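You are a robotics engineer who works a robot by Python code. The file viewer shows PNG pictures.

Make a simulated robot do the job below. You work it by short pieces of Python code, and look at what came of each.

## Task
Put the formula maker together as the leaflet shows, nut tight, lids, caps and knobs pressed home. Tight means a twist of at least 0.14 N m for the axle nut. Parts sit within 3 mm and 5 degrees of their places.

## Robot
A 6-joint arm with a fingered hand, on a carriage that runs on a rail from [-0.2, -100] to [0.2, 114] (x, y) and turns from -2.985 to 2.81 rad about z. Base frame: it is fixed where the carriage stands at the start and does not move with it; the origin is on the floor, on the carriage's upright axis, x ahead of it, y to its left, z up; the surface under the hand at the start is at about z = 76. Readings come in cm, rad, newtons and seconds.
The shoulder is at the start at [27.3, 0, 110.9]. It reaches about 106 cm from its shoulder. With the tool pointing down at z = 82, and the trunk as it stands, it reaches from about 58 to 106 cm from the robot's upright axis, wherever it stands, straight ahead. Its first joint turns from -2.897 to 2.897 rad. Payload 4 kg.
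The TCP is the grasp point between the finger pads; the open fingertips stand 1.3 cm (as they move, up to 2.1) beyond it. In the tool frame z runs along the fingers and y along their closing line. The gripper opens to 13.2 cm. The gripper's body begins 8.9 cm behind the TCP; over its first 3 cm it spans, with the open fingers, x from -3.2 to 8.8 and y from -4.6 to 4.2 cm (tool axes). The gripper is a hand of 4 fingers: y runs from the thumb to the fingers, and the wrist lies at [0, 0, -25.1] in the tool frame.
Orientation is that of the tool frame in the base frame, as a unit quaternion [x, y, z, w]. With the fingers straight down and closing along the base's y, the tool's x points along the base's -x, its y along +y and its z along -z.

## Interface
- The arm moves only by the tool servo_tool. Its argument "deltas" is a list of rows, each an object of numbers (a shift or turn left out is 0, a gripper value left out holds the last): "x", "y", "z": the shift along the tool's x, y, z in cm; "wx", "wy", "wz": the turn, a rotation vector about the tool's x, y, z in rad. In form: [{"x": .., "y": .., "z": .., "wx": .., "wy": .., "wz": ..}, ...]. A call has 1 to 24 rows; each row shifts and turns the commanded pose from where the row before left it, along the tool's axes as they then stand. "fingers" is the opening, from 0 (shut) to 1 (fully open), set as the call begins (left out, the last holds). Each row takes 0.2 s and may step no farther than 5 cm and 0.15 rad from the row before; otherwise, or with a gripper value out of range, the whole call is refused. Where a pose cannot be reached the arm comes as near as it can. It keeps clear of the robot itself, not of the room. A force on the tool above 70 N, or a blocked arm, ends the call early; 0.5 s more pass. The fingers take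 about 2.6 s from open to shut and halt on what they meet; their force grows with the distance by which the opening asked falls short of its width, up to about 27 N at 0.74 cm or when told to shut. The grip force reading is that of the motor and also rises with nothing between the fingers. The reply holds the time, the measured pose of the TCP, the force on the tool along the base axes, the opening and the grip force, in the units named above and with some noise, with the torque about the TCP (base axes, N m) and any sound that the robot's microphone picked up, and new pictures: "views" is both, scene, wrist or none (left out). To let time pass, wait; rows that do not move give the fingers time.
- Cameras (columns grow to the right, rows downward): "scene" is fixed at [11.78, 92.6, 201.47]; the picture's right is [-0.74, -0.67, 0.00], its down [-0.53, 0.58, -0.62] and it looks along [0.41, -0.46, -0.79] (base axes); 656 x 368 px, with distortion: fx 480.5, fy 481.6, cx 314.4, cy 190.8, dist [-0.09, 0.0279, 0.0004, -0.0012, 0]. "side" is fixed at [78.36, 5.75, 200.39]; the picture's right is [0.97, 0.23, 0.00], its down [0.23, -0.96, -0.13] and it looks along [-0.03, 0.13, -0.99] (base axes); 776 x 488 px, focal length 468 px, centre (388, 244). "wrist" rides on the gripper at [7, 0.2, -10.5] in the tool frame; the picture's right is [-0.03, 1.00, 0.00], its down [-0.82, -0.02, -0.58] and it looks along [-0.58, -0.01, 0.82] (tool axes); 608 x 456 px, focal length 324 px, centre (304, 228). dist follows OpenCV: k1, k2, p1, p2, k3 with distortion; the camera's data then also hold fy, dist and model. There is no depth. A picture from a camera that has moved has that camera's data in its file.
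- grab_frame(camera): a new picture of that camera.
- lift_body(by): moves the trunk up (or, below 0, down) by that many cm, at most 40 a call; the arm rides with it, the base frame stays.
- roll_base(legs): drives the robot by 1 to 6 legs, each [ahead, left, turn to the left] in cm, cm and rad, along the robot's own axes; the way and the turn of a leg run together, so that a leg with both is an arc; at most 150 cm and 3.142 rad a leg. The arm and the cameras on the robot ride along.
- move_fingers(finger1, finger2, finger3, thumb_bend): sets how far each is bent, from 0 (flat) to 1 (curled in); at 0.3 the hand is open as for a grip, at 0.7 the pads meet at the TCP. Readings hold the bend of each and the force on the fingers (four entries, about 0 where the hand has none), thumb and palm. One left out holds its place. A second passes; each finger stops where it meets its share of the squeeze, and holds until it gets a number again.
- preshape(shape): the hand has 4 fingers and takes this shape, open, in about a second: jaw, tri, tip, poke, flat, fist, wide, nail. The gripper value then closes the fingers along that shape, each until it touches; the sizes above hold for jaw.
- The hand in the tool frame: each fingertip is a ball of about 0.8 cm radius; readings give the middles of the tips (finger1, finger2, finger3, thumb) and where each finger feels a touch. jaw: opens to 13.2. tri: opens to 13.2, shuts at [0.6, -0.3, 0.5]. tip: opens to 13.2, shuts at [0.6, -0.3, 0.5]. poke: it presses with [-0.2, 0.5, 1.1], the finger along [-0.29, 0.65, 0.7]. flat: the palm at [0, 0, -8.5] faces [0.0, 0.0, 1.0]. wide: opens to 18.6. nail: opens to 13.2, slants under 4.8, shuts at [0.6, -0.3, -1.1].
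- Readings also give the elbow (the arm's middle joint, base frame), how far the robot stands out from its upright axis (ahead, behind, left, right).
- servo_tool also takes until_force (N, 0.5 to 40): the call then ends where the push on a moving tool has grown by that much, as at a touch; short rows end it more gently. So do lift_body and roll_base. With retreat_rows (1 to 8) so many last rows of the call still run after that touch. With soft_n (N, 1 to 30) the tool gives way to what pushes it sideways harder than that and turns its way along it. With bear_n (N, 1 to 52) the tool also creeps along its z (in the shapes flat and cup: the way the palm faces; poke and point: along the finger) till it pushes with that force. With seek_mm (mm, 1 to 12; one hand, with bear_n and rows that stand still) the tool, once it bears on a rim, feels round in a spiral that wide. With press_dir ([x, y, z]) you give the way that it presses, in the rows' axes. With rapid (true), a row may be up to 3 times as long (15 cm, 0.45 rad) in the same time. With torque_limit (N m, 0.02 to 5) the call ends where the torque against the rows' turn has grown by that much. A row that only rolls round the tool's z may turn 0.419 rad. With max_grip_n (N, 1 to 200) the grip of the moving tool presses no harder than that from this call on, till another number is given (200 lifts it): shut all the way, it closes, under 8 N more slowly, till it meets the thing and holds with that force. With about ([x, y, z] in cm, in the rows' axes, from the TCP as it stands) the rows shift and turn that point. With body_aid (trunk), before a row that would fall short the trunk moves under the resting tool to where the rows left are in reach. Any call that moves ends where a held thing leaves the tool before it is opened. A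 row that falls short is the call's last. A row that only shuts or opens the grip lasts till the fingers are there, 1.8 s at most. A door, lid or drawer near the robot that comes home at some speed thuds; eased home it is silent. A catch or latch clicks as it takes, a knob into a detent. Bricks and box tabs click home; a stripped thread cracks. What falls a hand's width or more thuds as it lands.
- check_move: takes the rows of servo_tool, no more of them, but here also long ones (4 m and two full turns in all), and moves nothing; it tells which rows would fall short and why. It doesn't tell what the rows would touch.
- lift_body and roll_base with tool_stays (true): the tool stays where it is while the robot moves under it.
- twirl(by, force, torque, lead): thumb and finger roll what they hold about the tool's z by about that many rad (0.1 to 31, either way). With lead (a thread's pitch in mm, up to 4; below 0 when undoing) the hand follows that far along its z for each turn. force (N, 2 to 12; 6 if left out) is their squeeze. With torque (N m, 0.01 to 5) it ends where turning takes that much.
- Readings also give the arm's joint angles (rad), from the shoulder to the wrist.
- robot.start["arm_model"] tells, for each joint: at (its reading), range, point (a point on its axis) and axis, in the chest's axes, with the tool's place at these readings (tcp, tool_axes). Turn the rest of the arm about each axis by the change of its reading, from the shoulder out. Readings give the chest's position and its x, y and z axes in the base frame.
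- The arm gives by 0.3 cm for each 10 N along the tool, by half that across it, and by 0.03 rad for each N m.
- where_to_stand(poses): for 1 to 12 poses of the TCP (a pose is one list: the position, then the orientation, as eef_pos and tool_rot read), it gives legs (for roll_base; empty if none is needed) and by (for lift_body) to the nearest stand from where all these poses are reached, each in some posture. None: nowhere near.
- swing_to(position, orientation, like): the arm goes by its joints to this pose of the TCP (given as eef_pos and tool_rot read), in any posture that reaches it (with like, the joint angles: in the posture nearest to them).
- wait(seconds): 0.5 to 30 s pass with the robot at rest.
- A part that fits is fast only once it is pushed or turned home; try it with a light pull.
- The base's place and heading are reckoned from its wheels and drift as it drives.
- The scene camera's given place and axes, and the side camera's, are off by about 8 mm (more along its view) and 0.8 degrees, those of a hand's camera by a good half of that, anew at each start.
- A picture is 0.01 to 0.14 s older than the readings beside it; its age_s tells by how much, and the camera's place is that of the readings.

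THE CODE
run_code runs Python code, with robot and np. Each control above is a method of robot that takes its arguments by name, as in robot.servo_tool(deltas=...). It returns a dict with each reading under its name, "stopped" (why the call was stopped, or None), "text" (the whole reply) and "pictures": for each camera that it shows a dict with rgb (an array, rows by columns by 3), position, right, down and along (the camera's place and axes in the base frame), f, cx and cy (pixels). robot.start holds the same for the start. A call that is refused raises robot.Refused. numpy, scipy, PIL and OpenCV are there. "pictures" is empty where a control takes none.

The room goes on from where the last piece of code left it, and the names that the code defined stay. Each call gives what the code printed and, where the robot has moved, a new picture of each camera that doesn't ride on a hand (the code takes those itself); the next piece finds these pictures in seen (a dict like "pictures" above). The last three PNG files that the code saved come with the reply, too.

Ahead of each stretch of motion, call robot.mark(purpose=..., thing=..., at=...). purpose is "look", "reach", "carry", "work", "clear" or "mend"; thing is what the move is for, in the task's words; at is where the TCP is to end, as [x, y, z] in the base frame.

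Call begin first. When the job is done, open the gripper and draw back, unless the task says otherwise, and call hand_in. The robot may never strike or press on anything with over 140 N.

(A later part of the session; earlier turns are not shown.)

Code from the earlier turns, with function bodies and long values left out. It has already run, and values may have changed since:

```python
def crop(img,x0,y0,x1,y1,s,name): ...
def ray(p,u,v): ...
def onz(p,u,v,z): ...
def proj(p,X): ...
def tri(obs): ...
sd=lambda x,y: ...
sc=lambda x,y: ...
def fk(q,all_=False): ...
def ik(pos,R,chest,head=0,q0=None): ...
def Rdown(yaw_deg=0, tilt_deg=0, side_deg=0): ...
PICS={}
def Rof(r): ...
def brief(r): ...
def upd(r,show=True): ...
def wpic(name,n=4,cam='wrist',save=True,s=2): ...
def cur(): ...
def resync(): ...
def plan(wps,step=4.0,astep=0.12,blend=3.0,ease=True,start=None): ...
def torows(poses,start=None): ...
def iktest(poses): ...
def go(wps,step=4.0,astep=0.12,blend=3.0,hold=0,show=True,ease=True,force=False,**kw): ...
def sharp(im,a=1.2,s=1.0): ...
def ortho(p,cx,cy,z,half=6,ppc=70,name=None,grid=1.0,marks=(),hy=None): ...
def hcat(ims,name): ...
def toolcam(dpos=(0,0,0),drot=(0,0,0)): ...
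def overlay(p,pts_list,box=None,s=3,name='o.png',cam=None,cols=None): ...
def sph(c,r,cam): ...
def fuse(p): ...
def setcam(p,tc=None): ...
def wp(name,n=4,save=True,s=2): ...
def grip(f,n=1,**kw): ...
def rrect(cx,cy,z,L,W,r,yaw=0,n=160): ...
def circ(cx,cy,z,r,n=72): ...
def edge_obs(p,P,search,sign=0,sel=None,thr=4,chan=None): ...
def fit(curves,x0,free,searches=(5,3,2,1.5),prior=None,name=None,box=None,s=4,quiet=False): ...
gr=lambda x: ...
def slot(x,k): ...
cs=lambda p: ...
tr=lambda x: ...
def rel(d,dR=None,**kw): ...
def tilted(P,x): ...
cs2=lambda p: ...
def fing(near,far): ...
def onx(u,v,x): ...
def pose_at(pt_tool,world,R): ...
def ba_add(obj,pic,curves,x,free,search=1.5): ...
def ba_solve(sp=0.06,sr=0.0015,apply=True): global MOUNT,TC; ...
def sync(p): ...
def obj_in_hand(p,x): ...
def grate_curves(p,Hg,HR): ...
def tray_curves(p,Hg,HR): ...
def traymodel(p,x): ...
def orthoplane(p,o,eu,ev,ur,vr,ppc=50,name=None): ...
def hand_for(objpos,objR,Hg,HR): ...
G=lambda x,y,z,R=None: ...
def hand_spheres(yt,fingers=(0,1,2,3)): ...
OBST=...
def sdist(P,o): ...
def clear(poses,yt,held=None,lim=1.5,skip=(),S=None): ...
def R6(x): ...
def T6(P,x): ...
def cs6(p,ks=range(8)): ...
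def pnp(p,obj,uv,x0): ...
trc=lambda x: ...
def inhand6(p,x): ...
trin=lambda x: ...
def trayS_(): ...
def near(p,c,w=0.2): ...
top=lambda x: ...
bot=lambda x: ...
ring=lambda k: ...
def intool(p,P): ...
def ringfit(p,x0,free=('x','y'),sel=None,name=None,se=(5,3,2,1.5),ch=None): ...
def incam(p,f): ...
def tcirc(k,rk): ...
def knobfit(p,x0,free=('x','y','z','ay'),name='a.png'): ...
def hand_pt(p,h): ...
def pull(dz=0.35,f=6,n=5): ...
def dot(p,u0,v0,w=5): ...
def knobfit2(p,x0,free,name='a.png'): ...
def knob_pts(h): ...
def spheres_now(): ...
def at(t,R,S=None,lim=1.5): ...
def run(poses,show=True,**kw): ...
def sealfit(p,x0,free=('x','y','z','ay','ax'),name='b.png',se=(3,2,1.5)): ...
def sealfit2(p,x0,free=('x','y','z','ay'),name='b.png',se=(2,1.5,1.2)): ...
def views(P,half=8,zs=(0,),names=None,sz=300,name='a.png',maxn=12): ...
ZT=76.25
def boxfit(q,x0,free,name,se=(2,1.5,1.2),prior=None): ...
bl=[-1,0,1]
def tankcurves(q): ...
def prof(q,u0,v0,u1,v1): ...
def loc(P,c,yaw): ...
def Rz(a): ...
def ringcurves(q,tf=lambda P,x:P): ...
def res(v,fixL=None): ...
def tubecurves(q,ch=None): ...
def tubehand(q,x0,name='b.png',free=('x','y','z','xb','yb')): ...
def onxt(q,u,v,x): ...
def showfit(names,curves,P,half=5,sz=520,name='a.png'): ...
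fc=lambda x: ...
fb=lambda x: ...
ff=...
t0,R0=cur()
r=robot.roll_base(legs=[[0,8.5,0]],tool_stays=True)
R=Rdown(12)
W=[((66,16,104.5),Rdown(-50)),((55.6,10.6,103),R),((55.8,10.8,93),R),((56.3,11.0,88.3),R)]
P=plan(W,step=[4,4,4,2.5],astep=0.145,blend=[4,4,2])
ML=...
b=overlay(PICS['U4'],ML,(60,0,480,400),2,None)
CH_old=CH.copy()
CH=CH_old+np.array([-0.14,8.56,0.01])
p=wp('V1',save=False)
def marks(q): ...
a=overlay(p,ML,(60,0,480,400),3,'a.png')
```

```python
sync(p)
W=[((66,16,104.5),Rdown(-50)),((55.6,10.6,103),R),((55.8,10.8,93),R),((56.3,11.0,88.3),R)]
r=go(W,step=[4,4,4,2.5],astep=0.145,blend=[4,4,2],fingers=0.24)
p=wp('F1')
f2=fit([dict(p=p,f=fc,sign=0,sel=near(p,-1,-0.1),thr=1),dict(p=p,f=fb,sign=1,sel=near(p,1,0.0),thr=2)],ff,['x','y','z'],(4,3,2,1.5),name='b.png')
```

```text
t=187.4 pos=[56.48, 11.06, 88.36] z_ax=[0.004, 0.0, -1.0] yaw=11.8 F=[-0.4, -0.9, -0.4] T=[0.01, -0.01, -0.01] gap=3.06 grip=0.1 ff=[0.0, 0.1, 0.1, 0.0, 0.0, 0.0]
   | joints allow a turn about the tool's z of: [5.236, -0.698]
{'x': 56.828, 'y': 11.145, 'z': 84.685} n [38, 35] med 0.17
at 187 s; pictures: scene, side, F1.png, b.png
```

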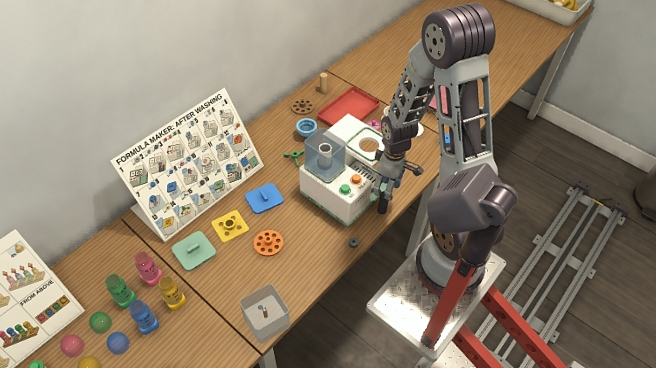

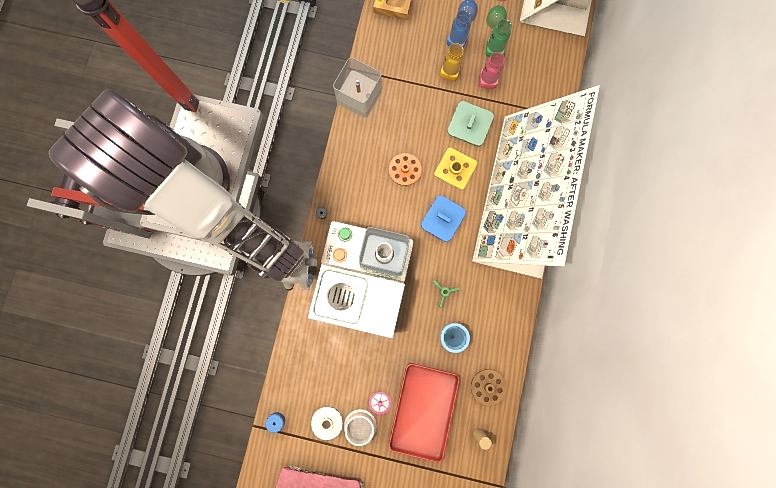

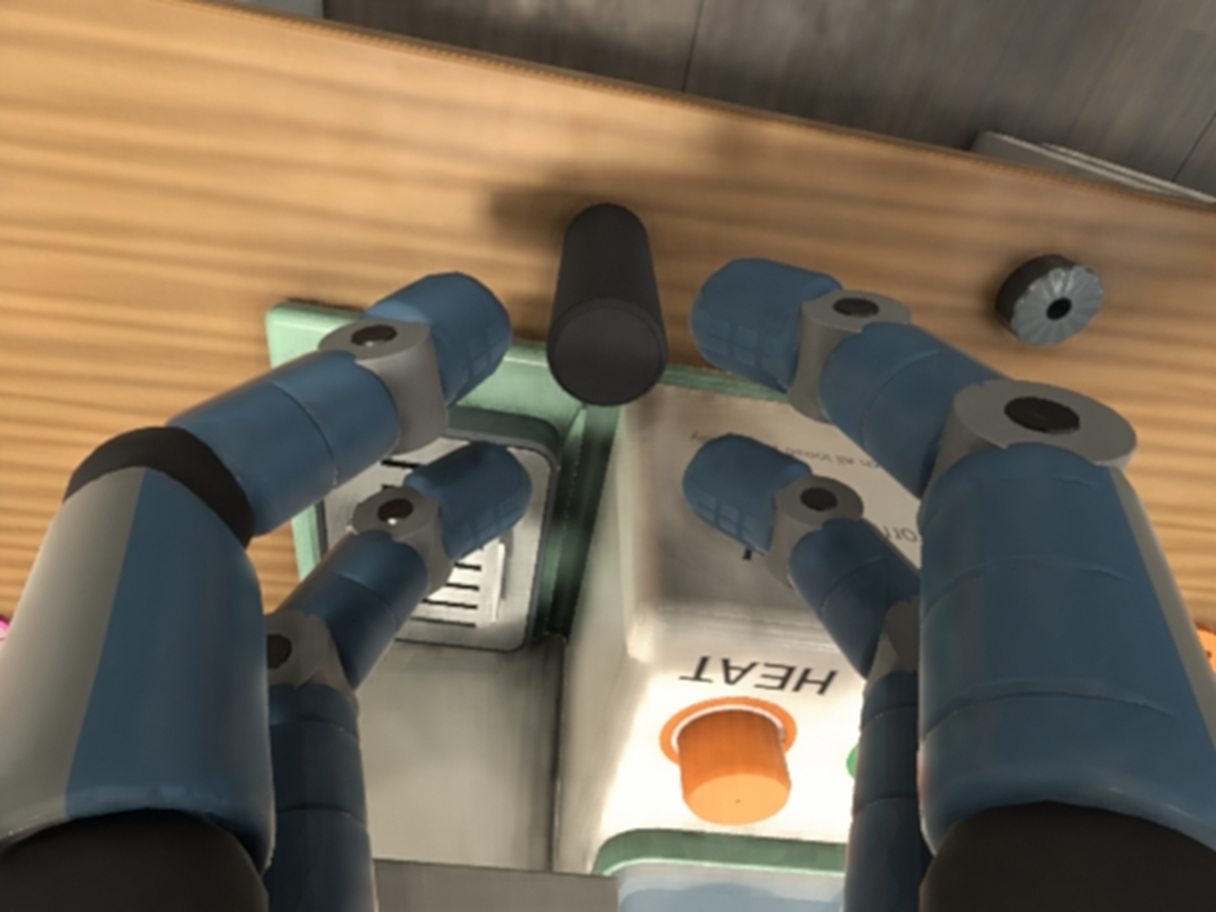

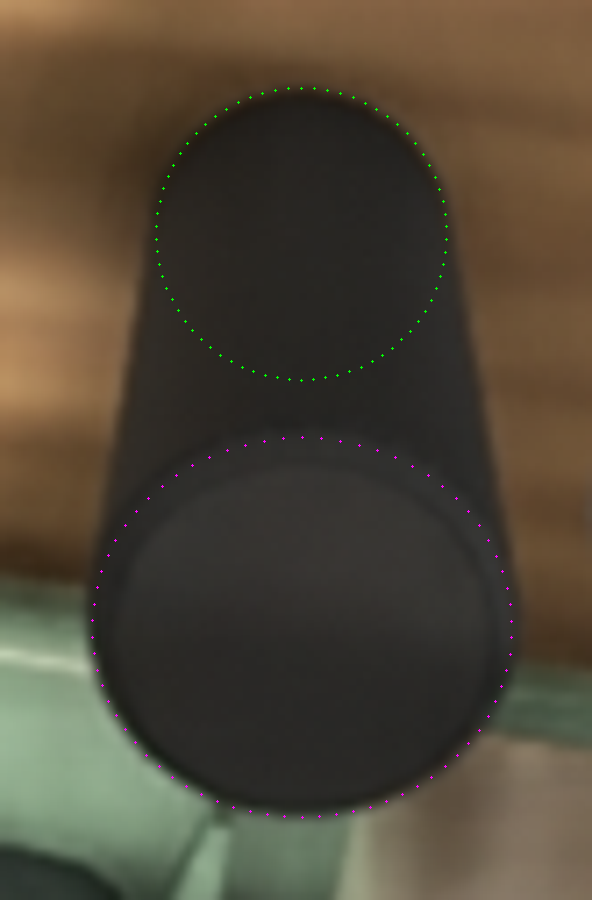

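```python
sync(p)
r=go([((56.75,11.12,86.6),R),((56.82,11.14,84.52),R)],step=0.8,blend=0.8,until_force=4)
p=wp('F2',save=False)
f3=fit([dict(p=p,f=fc,sign=0,sel=near(p,-1,-0.1),thr=1),dict(p=p,f=fb,sign=1,sel=near(p,1,0.0),thr=2)],dict(f2,r=1.42),['x','y','z'],(4,3,2,1.5),name='b.png')
print(intool(p,(f3['x'],f3['y'],f3['z'])))
```

```text
t=189.4 pos=[56.69, 11.2, 84.37] z_ax=[-0.004, -0.002, -1.0] yaw=12.4 F=[-1.4, 0.3, 0.3] T=[0.0, -0.02, -0.03] gap=3.06 grip=0.1 ff=[0.1, 0.0, 0.0, 0.0, 0.0, 0.0]
   | joints allow a turn about the tool's z of: [5.236, -0.873]
{'x': 56.672, 'y': 11.189, 'z': 84.568} n [39, 34] med 0.2
[ 0.06 -0.01 -0.17]
at 189 s; pictures: scene, side, b.png
```

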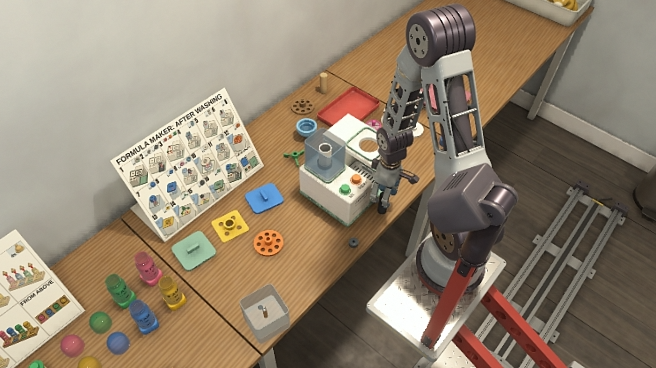

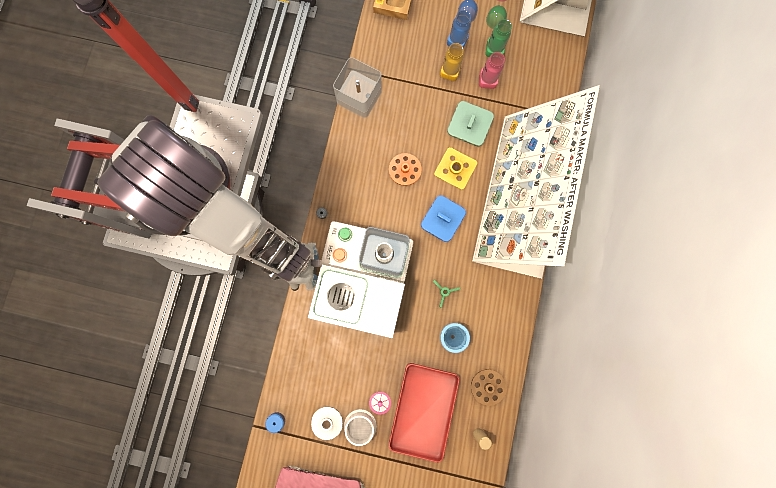

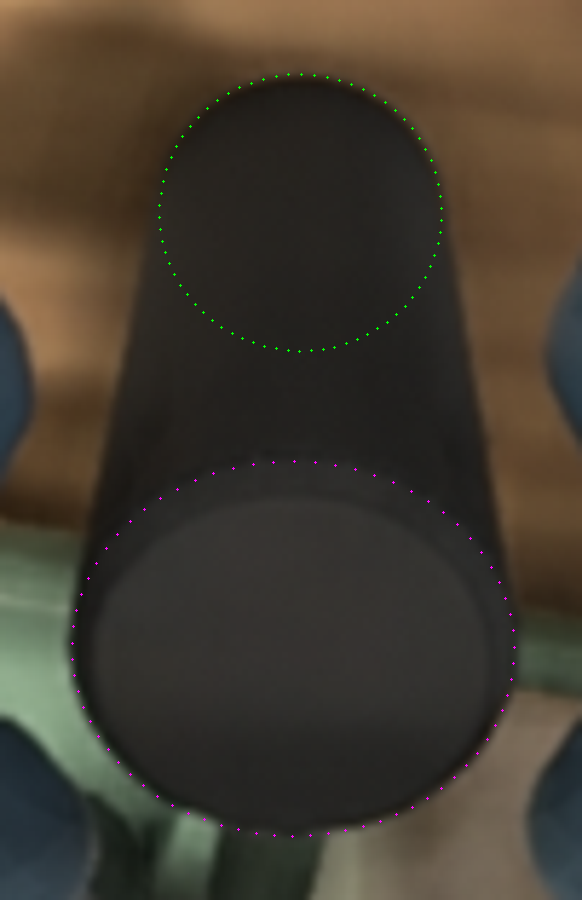

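```python
r=grip(0.0,n=7,max_grip_n=6)
print(r['fingertips'],r['touch'])
p=wp('F3')
```

```text
t=191.8 pos=[56.7, 11.2, 84.38] z_ax=[-0.002, -0.002, -1.0] yaw=12.4 F=[-0.4, -0.9, 0.2] T=[0.03, -0.01, -0.01] gap=0.4 grip=4.4 ff=[5.7, 4.1, 5.7, 0.0, 3.6, 0.0]
   | mean force: [-0.12, 0.08, 0.07] | touch: [[1.43, 0.28, 0.49], [-1.27, 0.59, 0.52], [-1.38, -0.76, 0.52], [1.39, -0.47, 0.43]] | joints allow a turn about the tool's z of: [5.236, -0.873]
[[1.84, 0.64, 0.54], [-1.87, 0.88, 0.47], [-1.77, -1.14, 0.47], [1.94, -0.81, 0.35]] [[1.43, 0.28, 0.49], [-1.27, 0.59, 0.52], [-1.38, -0.76, 0.52], [1.39, -0.47, 0.43]]
at 192 s; pictures: scene, side, F3.png
```

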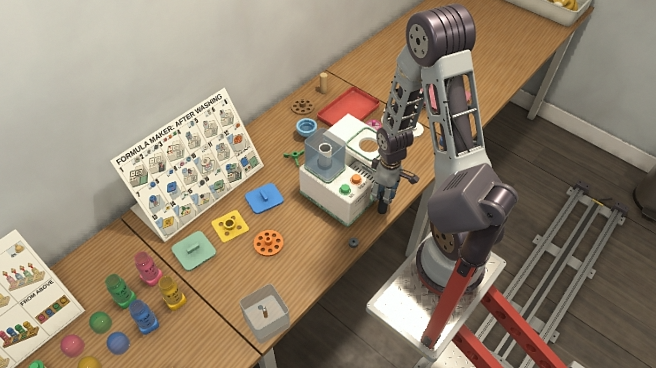

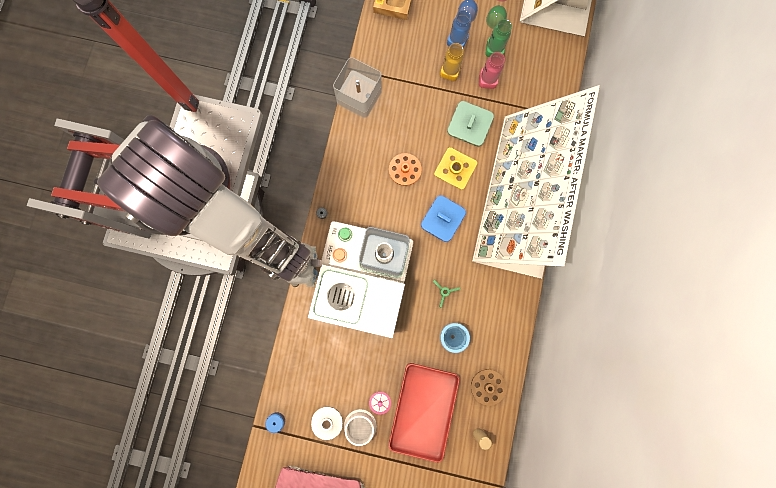

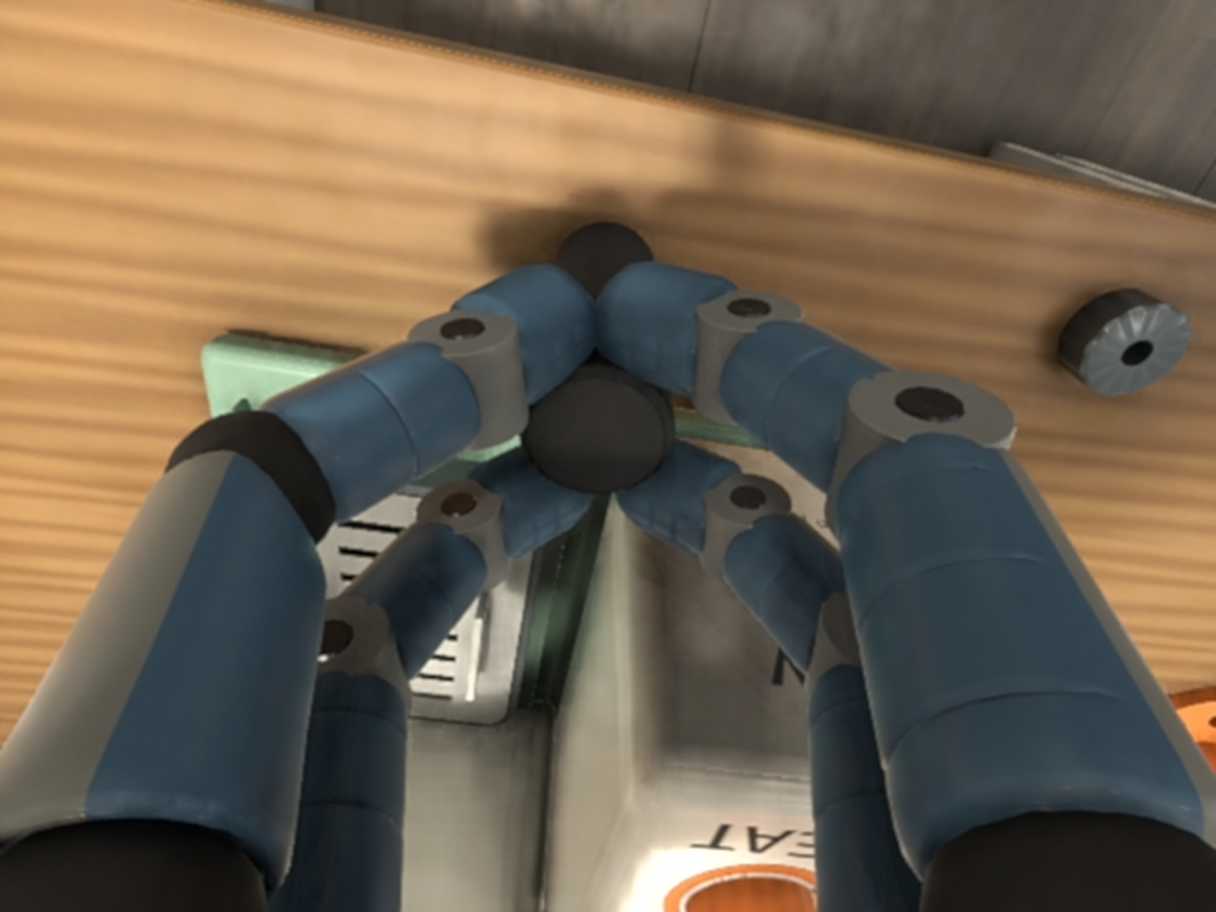

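```python
OBST.pop('filter',None)
sync(p); t0,R0=cur()
R=Rdown(-90)
held=np.array([[0,0.0,z,1.45] for z in(1.5,3.5,5.2,6.8)])
W=[(t0+[-0.5,-0.2,4],None),((55.8,10.8,98),None),((57,11.5,108),Rdown(-10)),((68,15.5,111.3),Rdown(-65)),((75.25,18.0,111.0),R),((75.25,18.0,107.4),R)]
kw=dict(step=[2.2,4,4,4,3.5,2.0],astep=0.14,blend=[2,4,5,4,1.5])
P=plan(W,**kw); b=clear(P[:-2],1.0,held=held,lim=3); print(iktest(P)[0])
assert all(v[0]>0.8 for k,v in b.items() if k!='table')
robot.mark(purpose='carry',thing='black filter',at=[75.25,18.0,98.9])
r=go(W,max_grip_n=5,**kw)
print(r['fingertips'],r['touch'])
p=wp('F4')
```

```text
clearance 18 rows {'table': (0.42, 0, [0.0, 0.0, 6.8]), 'base': (2.53, 0, [0.0, 0.0, 6.8]), 'body': (1.8, 0, [-1.8, 1.0, 0.5]), 'head': (0.99, 0, [-3.5, 0.0, -9.5]), 'seat': (1.83, 0, [-3.5, 0.0, -11.0]), 'tank': (1.97, 17, [0.0, 0.0, 6.8])}
1.1045983822379345e-10
t=196.2 pos=[75.23, 17.88, 107.46] z_ax=[0.0, 0.008, -1.0] yaw=-90.2 F=[-0.6, 0.2, 0.1] T=[0.03, -0.02, 0.03] gap=0.21 grip=3.4 ff=[5.2, 4.2, 5.4, 0.1, 5.0, 0.0]
   | touch: [[1.37, 0.27, 0.52], [-1.35, 0.6, 0.47], [-1.32, -0.81, 0.56], [1.35, -0.55, 0.53]] | joints allow a turn about the tool's z of: [3.142, -2.793]
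[[1.84, 0.64, 0.54], [-1.87, 0.88, 0.47], [-1.77, -1.14, 0.47], [1.87, -0.79, 0.55]] [[1.37, 0.27, 0.52], [-1.35, 0.6, 0.47], [-1.32, -0.81, 0.56], [1.35, -0.55, 0.53]]
at 196 s; pictures: scene, side, F4.png
```

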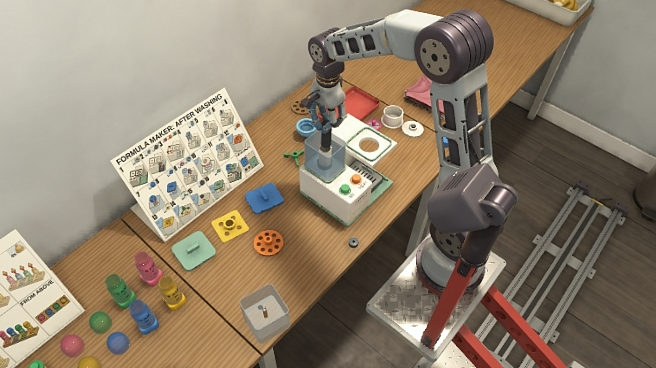

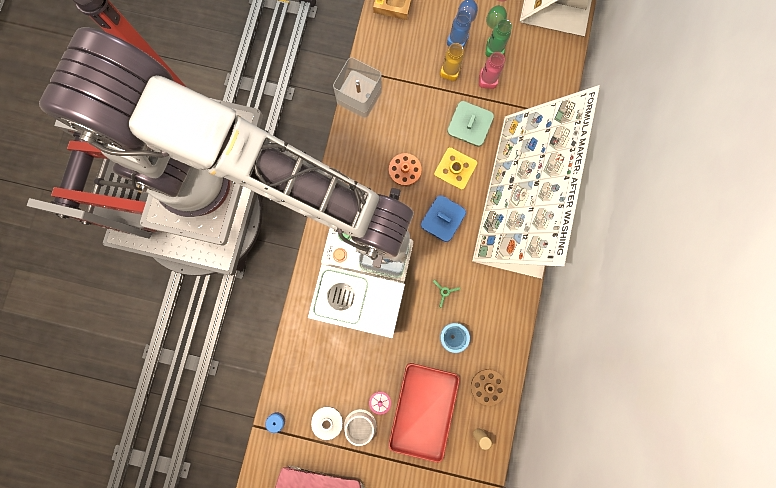

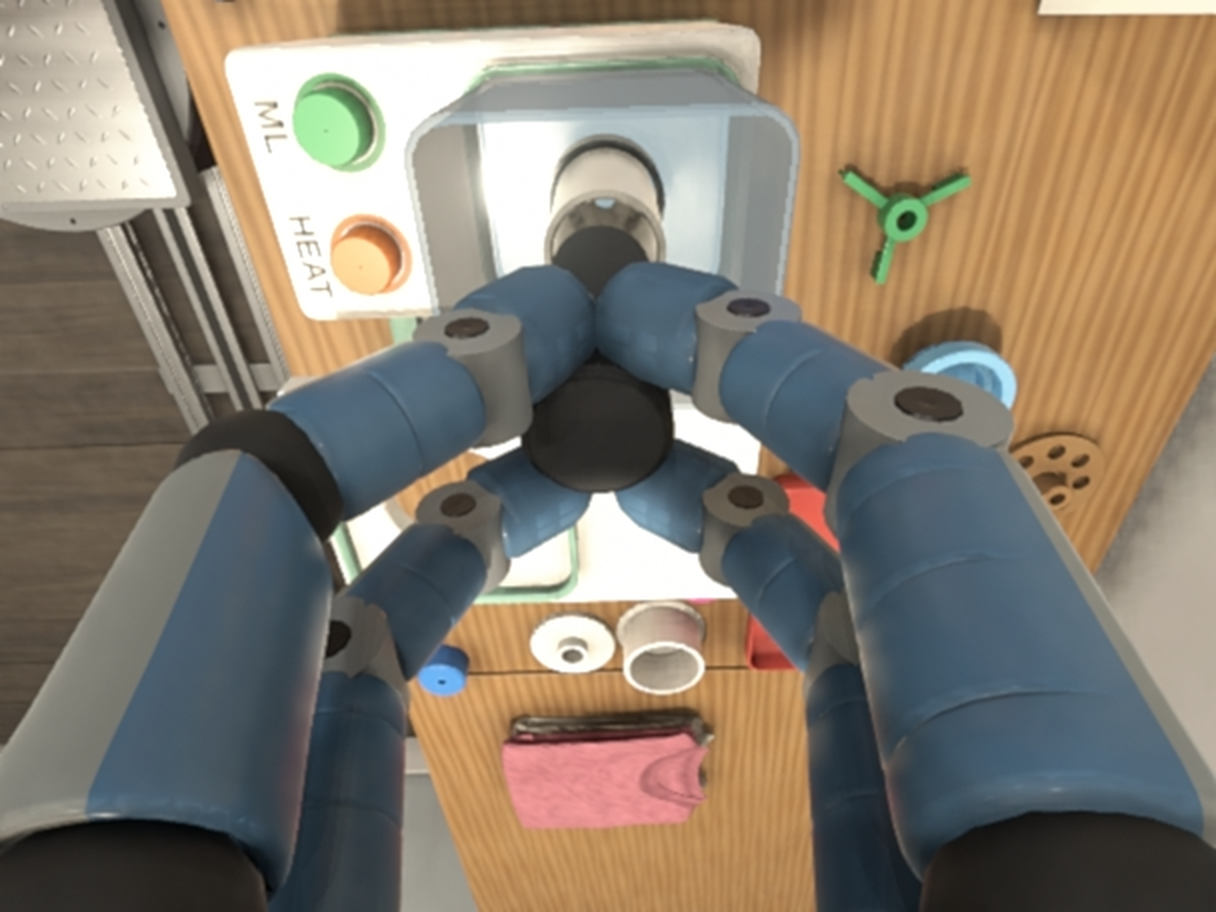

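```python
def filhand(q,x0,name='b.png'):
    f1=incam(q,lambda x:circ(x['x'],x['y'],x['z'],1.42)); f2=incam(q,lambda x:circ(x['xb'],x['yb'],x['z']+8.3,1.42))
    return fit([dict(p=q,f=f1,sign=1,sel=near(q,-1,0.0),thr=3),dict(p=q,f=f2,sign=1,sel=near(q,1,0.3),thr=3)],x0,['x','y','xb','yb'],(4,3,2,1.5),name=name)
fh=filhand(p,dict(x=0,y=-0.08,z=-0.17,xb=0,yb=-0.1))
tt=fit([dict(p=p,f=lambda x:circ(x['x'],x['y'],97.5,1.6),sign=1,sel=near(p,1,0.1),thr=2)],dict(x=75.25,y=18.0),['x','y'],(3,2,1.5))
print(hand_pt(p,(fh['xb'],fh['yb'],8.15)),hand_pt(p,(fh['x'],fh['y'],-0.17)))
overlay(p,[circ(tt['x'],tt['y'],97.5,1.6),circ(75.25,18,97.5,1.93)],(260,60,350,150),11,'a.png')
```

```text
{'x': -0.109, 'y': -0.111, 'xb': -0.012, 'yb': -0.076} n [36, 29] med 0.18
{'x': 75.121, 'y': 18.003} n [32] med 0.36
[75.14 17.91 99.29] [ 75.1   17.74 107.61]
at 196 s; pictures: b.png, a.png
```

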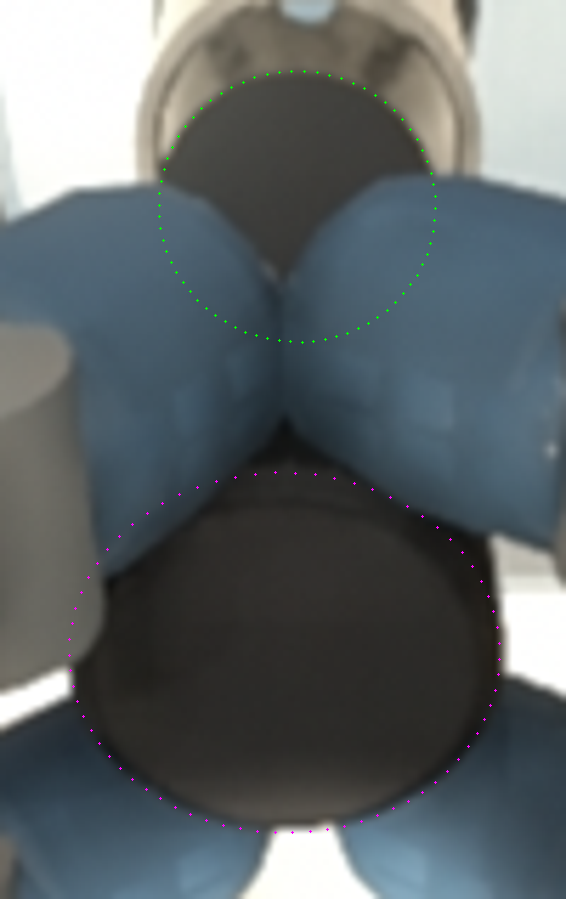

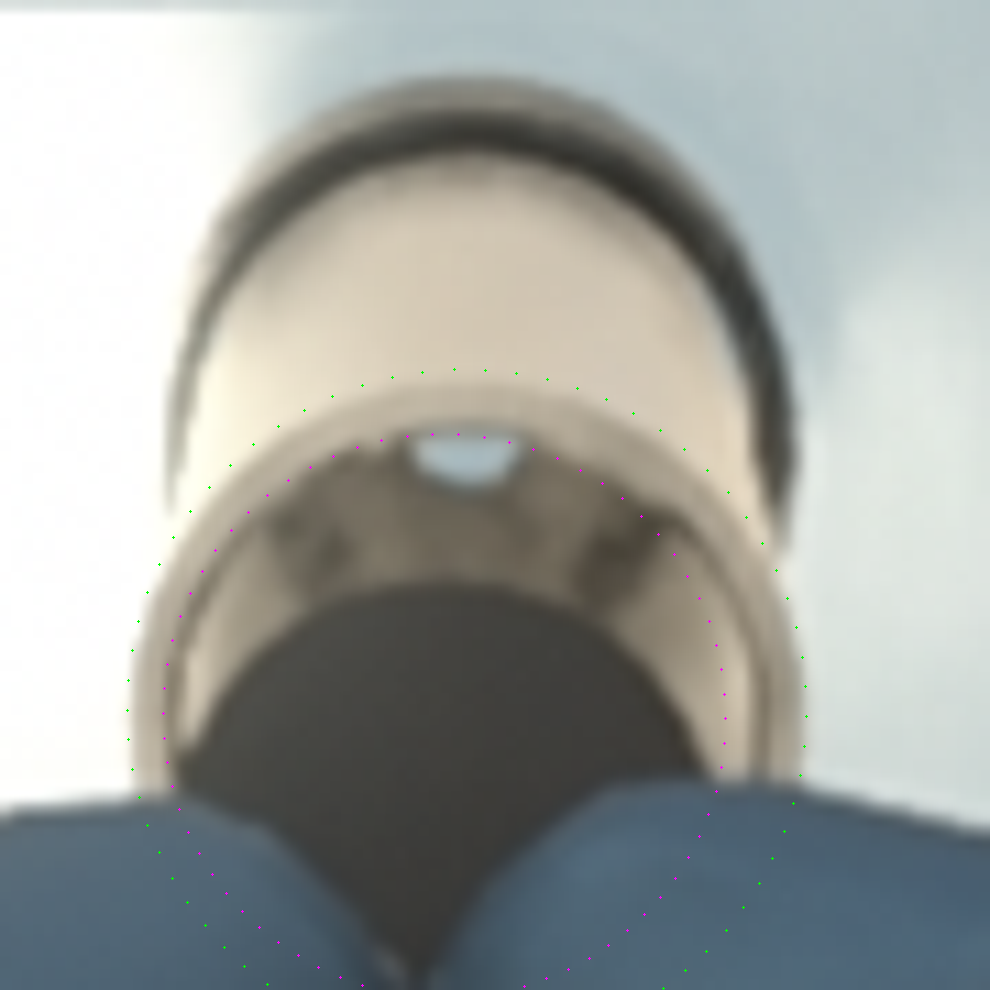

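```python
rows=[dict(x=0.05,y=0.12,z=0.5),dict(z=0.5),dict(z=0.5),dict(z=0.5)]+[dict(x=0.015,y=0.003,z=0.5)]*11+[dict(z=0.3)]*2+[dict(z=0.2)]*5
r=robot.servo_tool(deltas=rows,until_force=2.5); upd(r); resync()
print(r['fingertips'])
p=wp('F5',save=False)
x=fit([dict(p=p,f=incam(p,lambda x:circ(x['x'],x['y'],x['z'],1.42)),sign=1,sel=near(p,-1,0.0),thr=3)],fh,['x','y'],(4,3,2,1.5))
crop(p['rgb'],150,60,460,300,4,'a.png')
```

```text
t=200.6 pos=[75.46, 17.9, 99.13] z_ax=[0.0, 0.011, -1.0] yaw=-90.2 F=[0.1, -0.4, 1.7] T=[-0.02, 0.02, 0.0] gap=0.14 grip=4.3 ff=[5.8, 4.3, 7.0, 0.0, 4.8, 0.1] STOP:stopped in row 19: the force on the tool changed by as much as was asked; the commanded pose now lies on the row's line, as far along as the tool got
   | touch: [[1.39, 0.24, 0.45], [-1.27, 0.55, 0.5], [-1.4, -0.8, 0.7], [1.38, -0.48, 0.48]] | joints allow a turn about the tool's z of: [3.142, -2.793] | stopped in row 19: the force on the tool changed by as much as was asked; the commanded pose now lies on the row's line, as far along as the tool got
[[1.84, 0.64, 0.54], [-1.87, 0.88, 0.47], [-1.77, -1.14, 0.47], [1.87, -0.79, 0.55]]
{'x': -0.095, 'y': -0.113} n [36] med 0.24
at 201 s; pictures: scene, side, a.png
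```

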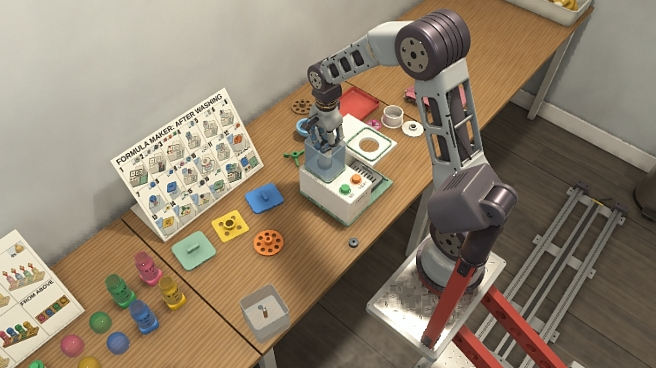

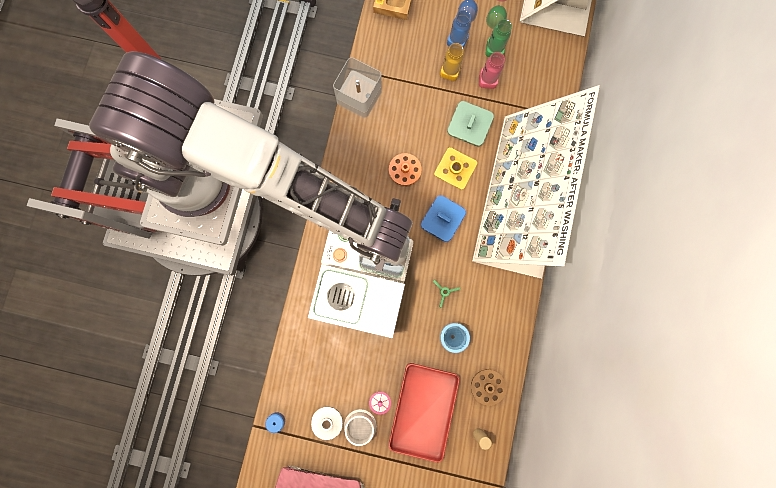

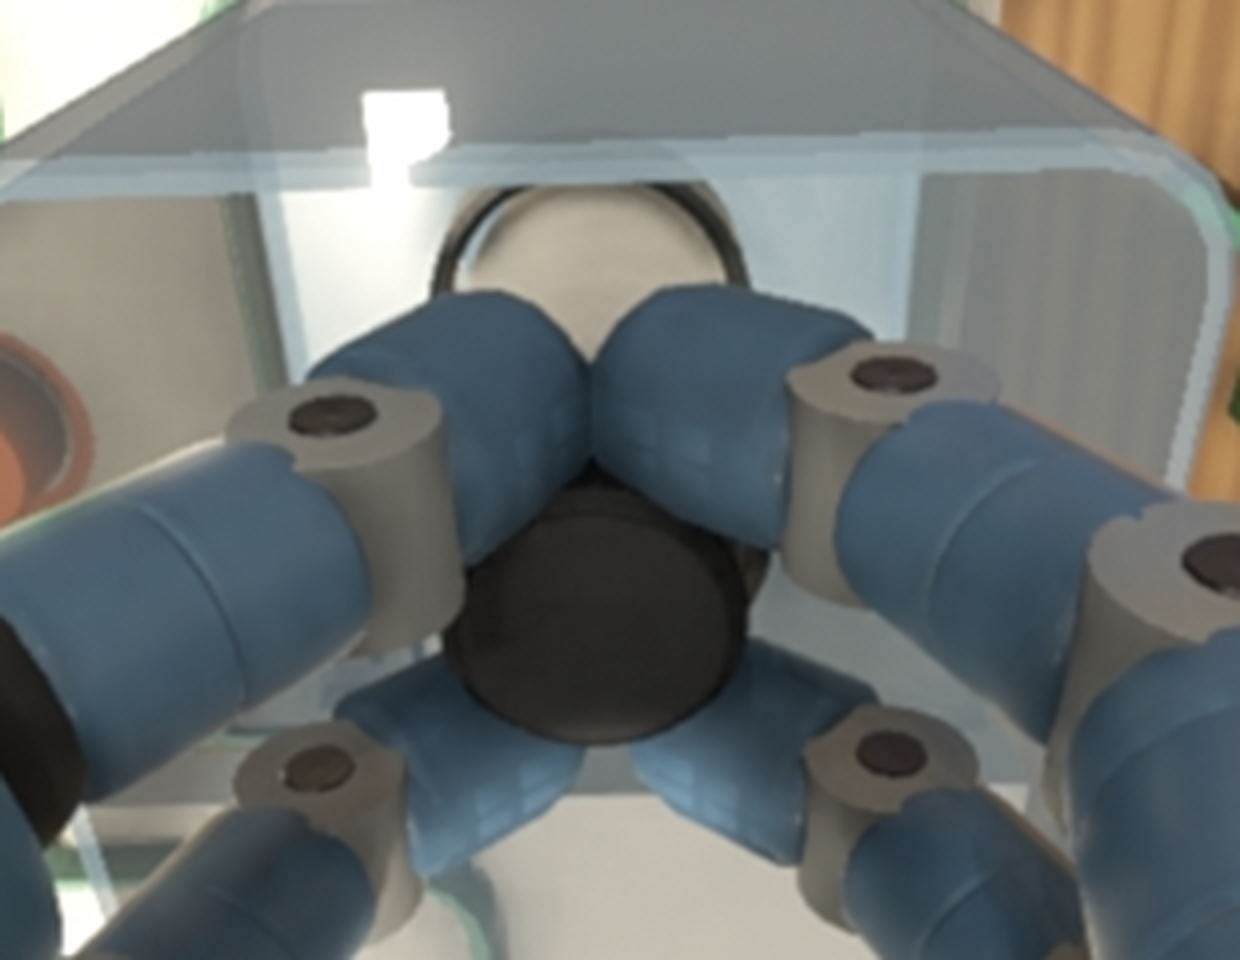

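```python
robot.mark(purpose='clear',thing='black filter',at=[75.4,17.9,103])
r=robot.servo_tool(deltas=[{},{},dict(z=-0.5),dict(z=-1.5),dict(z=-2.0)],fingers=0.15); upd(r); resync()
p=wp('F6',save=False); sync(p)
x=fit([dict(p=p,f=lambda x:circ(x['x'],x['y'],x['z'],1.42),sign=1,sel=near(p,-1,-0.2),thr=3)],dict(x=75.3,y=17.9,z=99.2),['x','y','z'],(4,3,2,1.5))
crop(p['rgb'],180,50,430,260,4,'a.png')
R=Rdown(-90)
W=[((72,10,104),None),((62,-14,97),None),((57.5,-28.3,88),None),((57.5,-28.3,83.3),R)]
P=plan(W,step=[4,4,4,2.5],blend=[4,6,3]); b=clear(P,3.5,lim=3); print(iktest(P)[0])
assert all(v[0]>1.2 for k,v in b.items() if k!='table')
robot.mark(purpose='reach',thing='blue filter cap',at=[57.5,-28.3,78.8])
r=go(W,step=[4,4,4,2.5],blend=[4,6,3],fingers=0.36)
p=wp('K1')
```

```text
t=202.8 pos=[75.44, 18.0, 103.17] z_ax=[-0.001, 0.001, -1.0] yaw=-90.2 F=[0.7, 0.2, 0.7] T=[0.03, 0.0, 0.04] gap=1.97 grip=0.1 ff=[0.0, 0.0, 0.0, 0.0, 0.0, 0.0]
   | joints allow a turn about the tool's z of: [3.142, -2.793]
{'x': 75.182, 'y': 18.059, 'z': 99.472} n [34] med 0.09
clearance 17 rows {'tank': (1.85, 0, [-1.8, 3.5, 0.5])}
4.4741482310033057e-13
t=206.6 pos=[57.24, -28.25, 83.42] z_ax=[0.003, 0.003, -1.0] yaw=-90.2 F=[0.4, 0.4, -0.1] T=[-0.01, -0.04, -0.02] gap=4.73 grip=0.0 ff=[0.1, 0.0, 0.1, 0.0, 0.1, 0.0]
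   | joints allow a turn about the tool's z of: [4.014, -1.92]
at 207 s; pictures: scene, side, a.png, K1.png
```

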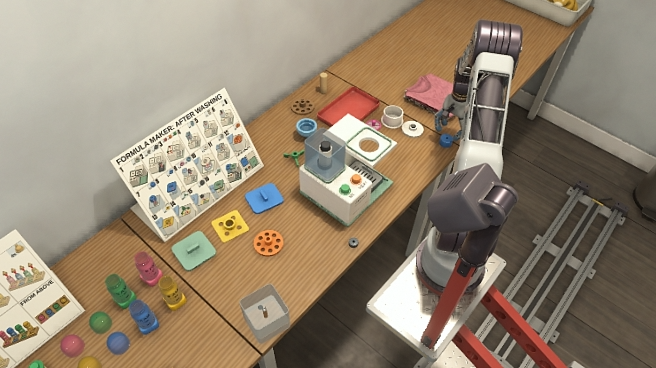

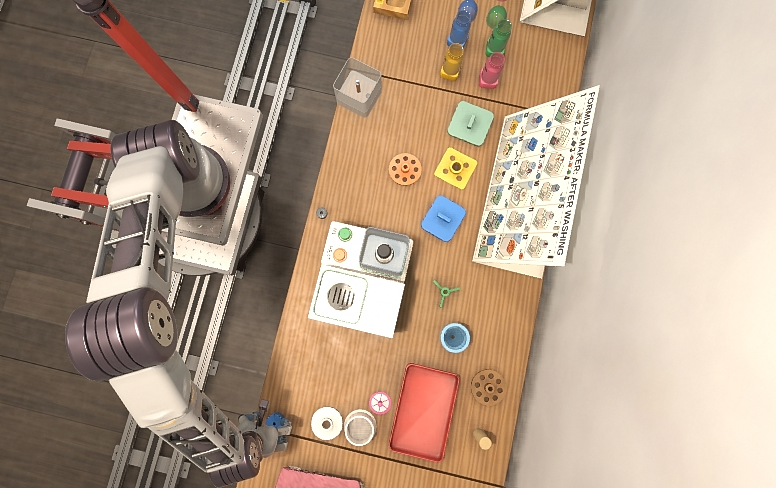

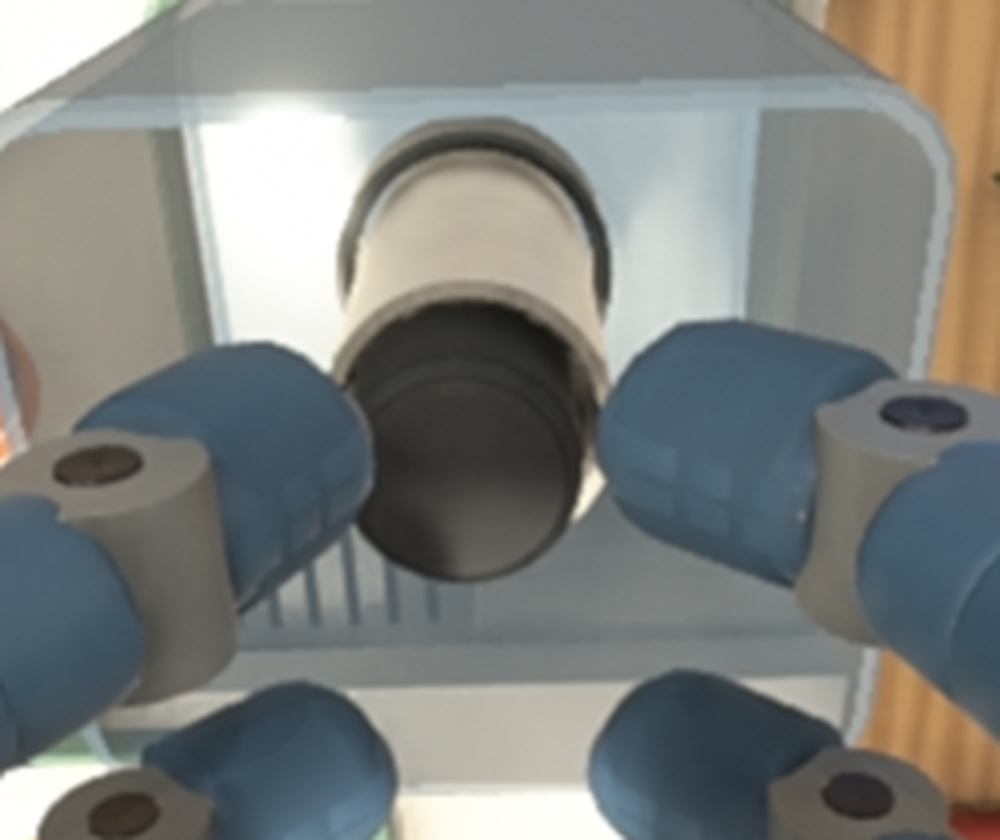

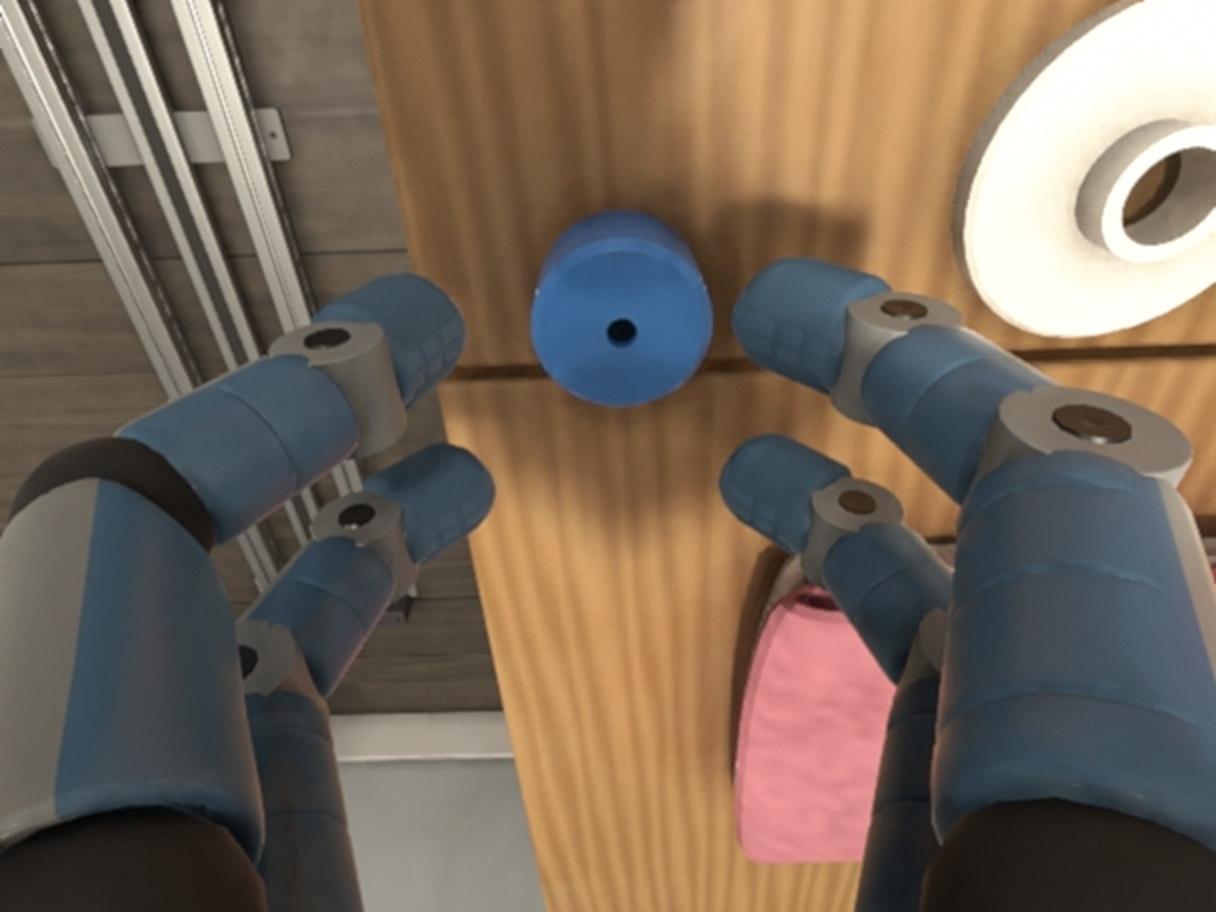

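```python
def capcurves(q):
    return [dict(p=q,f=lambda x:circ(x['x'],x['y'],x['z']-0.1,x['r']),chan=bl,sign=-1,sel=near(q,-1,-0.05)),
            dict(p=q,f=lambda x:circ(x['x'],x['y'],ZT,x['r']),chan=bl,sign=-1,sel=near(q,1,0.35)),
            dict(p=q,f=lambda x:circ(x['x'],x['y'],x['z'],x['rh'],24),sign=1)]
c0=onz(p,311,165.5,79.1); print(c0)
cp=fit(capcurves(p),dict(x=c0[0],y=c0[1],z=79.1,r=2.25,rh=0.35),['x','y','z','r','rh'],(4,3,2,1.5),name='b.png')
```

```text
[ 57.7 -28.3  79.1]
{'x': 57.695, 'y': -28.468, 'z': 78.712, 'r': 2.256, 'rh': 0.332} n [37, 28, 20] med 0.16
at 207 s; pictures: b.png
```

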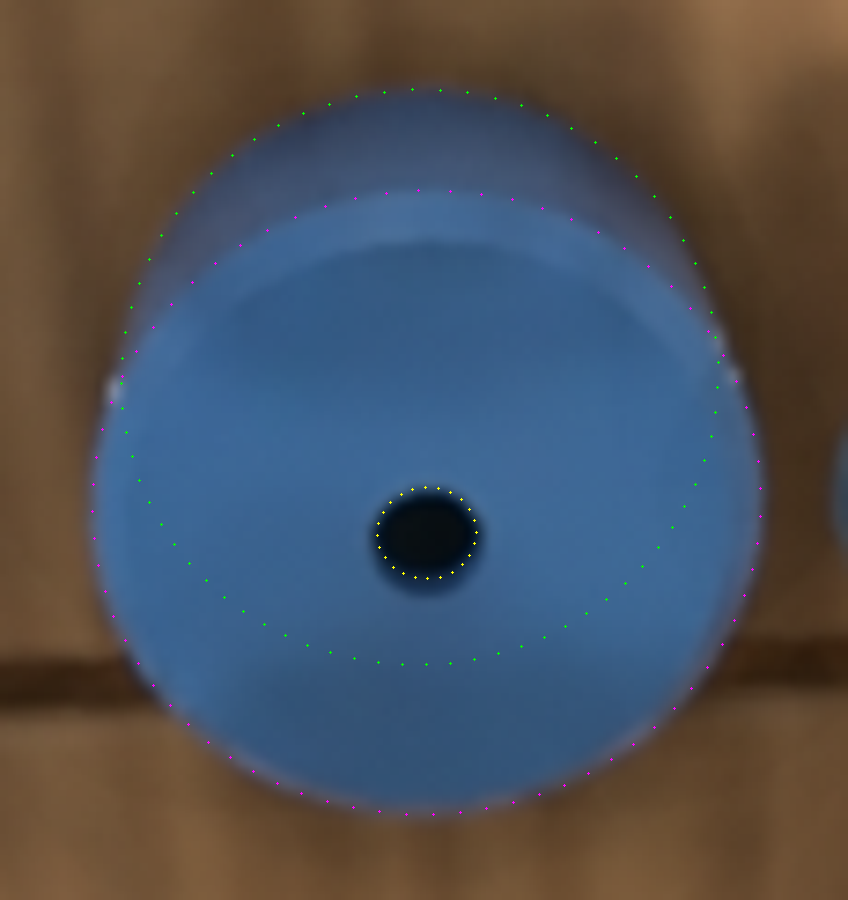

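```python
sync(p)
r=go([((57.7,-28.47,78.5),R)],step=1.8,fingers=0.32)
p=wp('K2',save=False)
cp2=fit(capcurves(PICS['K1'])+capcurves(p),cp,['x','y','z','r','rh'],(5,3,2,1.5))
cp3=fit(capcurves(p),cp2,['x','y','z'],(3,2,1.5),name='b.png')
h=intool(p,(cp3['x'],cp3['y'],cp3['z'])); print(h)
if abs(h[0])<0.4 and abs(h[1])<0.4 and -0.7<h[2]<0.1:
    r=robot.servo_tool(deltas=[dict(x=float(h[0]),y=float(h[1]),z=float(h[2]+0.3))]+[{}]*6,fingers=0.0,max_grip_n=9); upd(r); resync()
    print(r['fingertips'],r['touch']); p=wp('K3')
```

```text
t=207.8 pos=[57.93, -28.53, 78.47] z_ax=[0.003, 0.003, -1.0] yaw=-90.2 F=[0.2, 0.6, 0.1] T=[-0.02, -0.01, 0.02] gap=4.29 grip=0.1 ff=[0.0, 0.0, 0.1, 0.1, 0.0, 0.1]
   | joints allow a turn about the tool's z of: [4.014, -1.92]
{'x': 57.707, 'y': -28.497, 'z': 78.674, 'r': 2.264, 'rh': 0.323} n [37, 28, 20, 37, 26, 20] med 0.28
{'x': 57.714, 'y': -28.505, 'z': 78.675} n [37, 26, 22] med 0.17
[ 0.01 -0.23 -0.2 ]
t=209.3 pos=[57.91, -28.42, 78.36] z_ax=[0.003, 0.003, -1.0] yaw=-90.2 F=[-0.6, 0.3, 0.5] T=[0.04, 0.03, 0.02] gap=2.74 grip=8.5 ff=[8.7, 5.7, 7.6, 0.0, 4.5, 0.0]
   | mean force: [-0.19, -0.16, 0.15] | touch: [[1.51, 1.6, 0.46], [-1.43, 1.69, 0.83], [-1.51, -1.8, 0.43], [1.64, -1.6, 0.39]] | joints allow a turn about the tool's z of: [4.014, -1.92]
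[[1.8, 1.93, 0.49], [-1.87, 1.83, 0.35], [-1.76, -2.18, 0.42], [1.94, -1.8, 0.44]] [[1.51, 1.6, 0.46], [-1.43, 1.69, 0.83], [-1.51, -1.8, 0.43], [1.64, -1.6, 0.39]]
at 209 s; pictures: scene, side, b.png, K3.png
```

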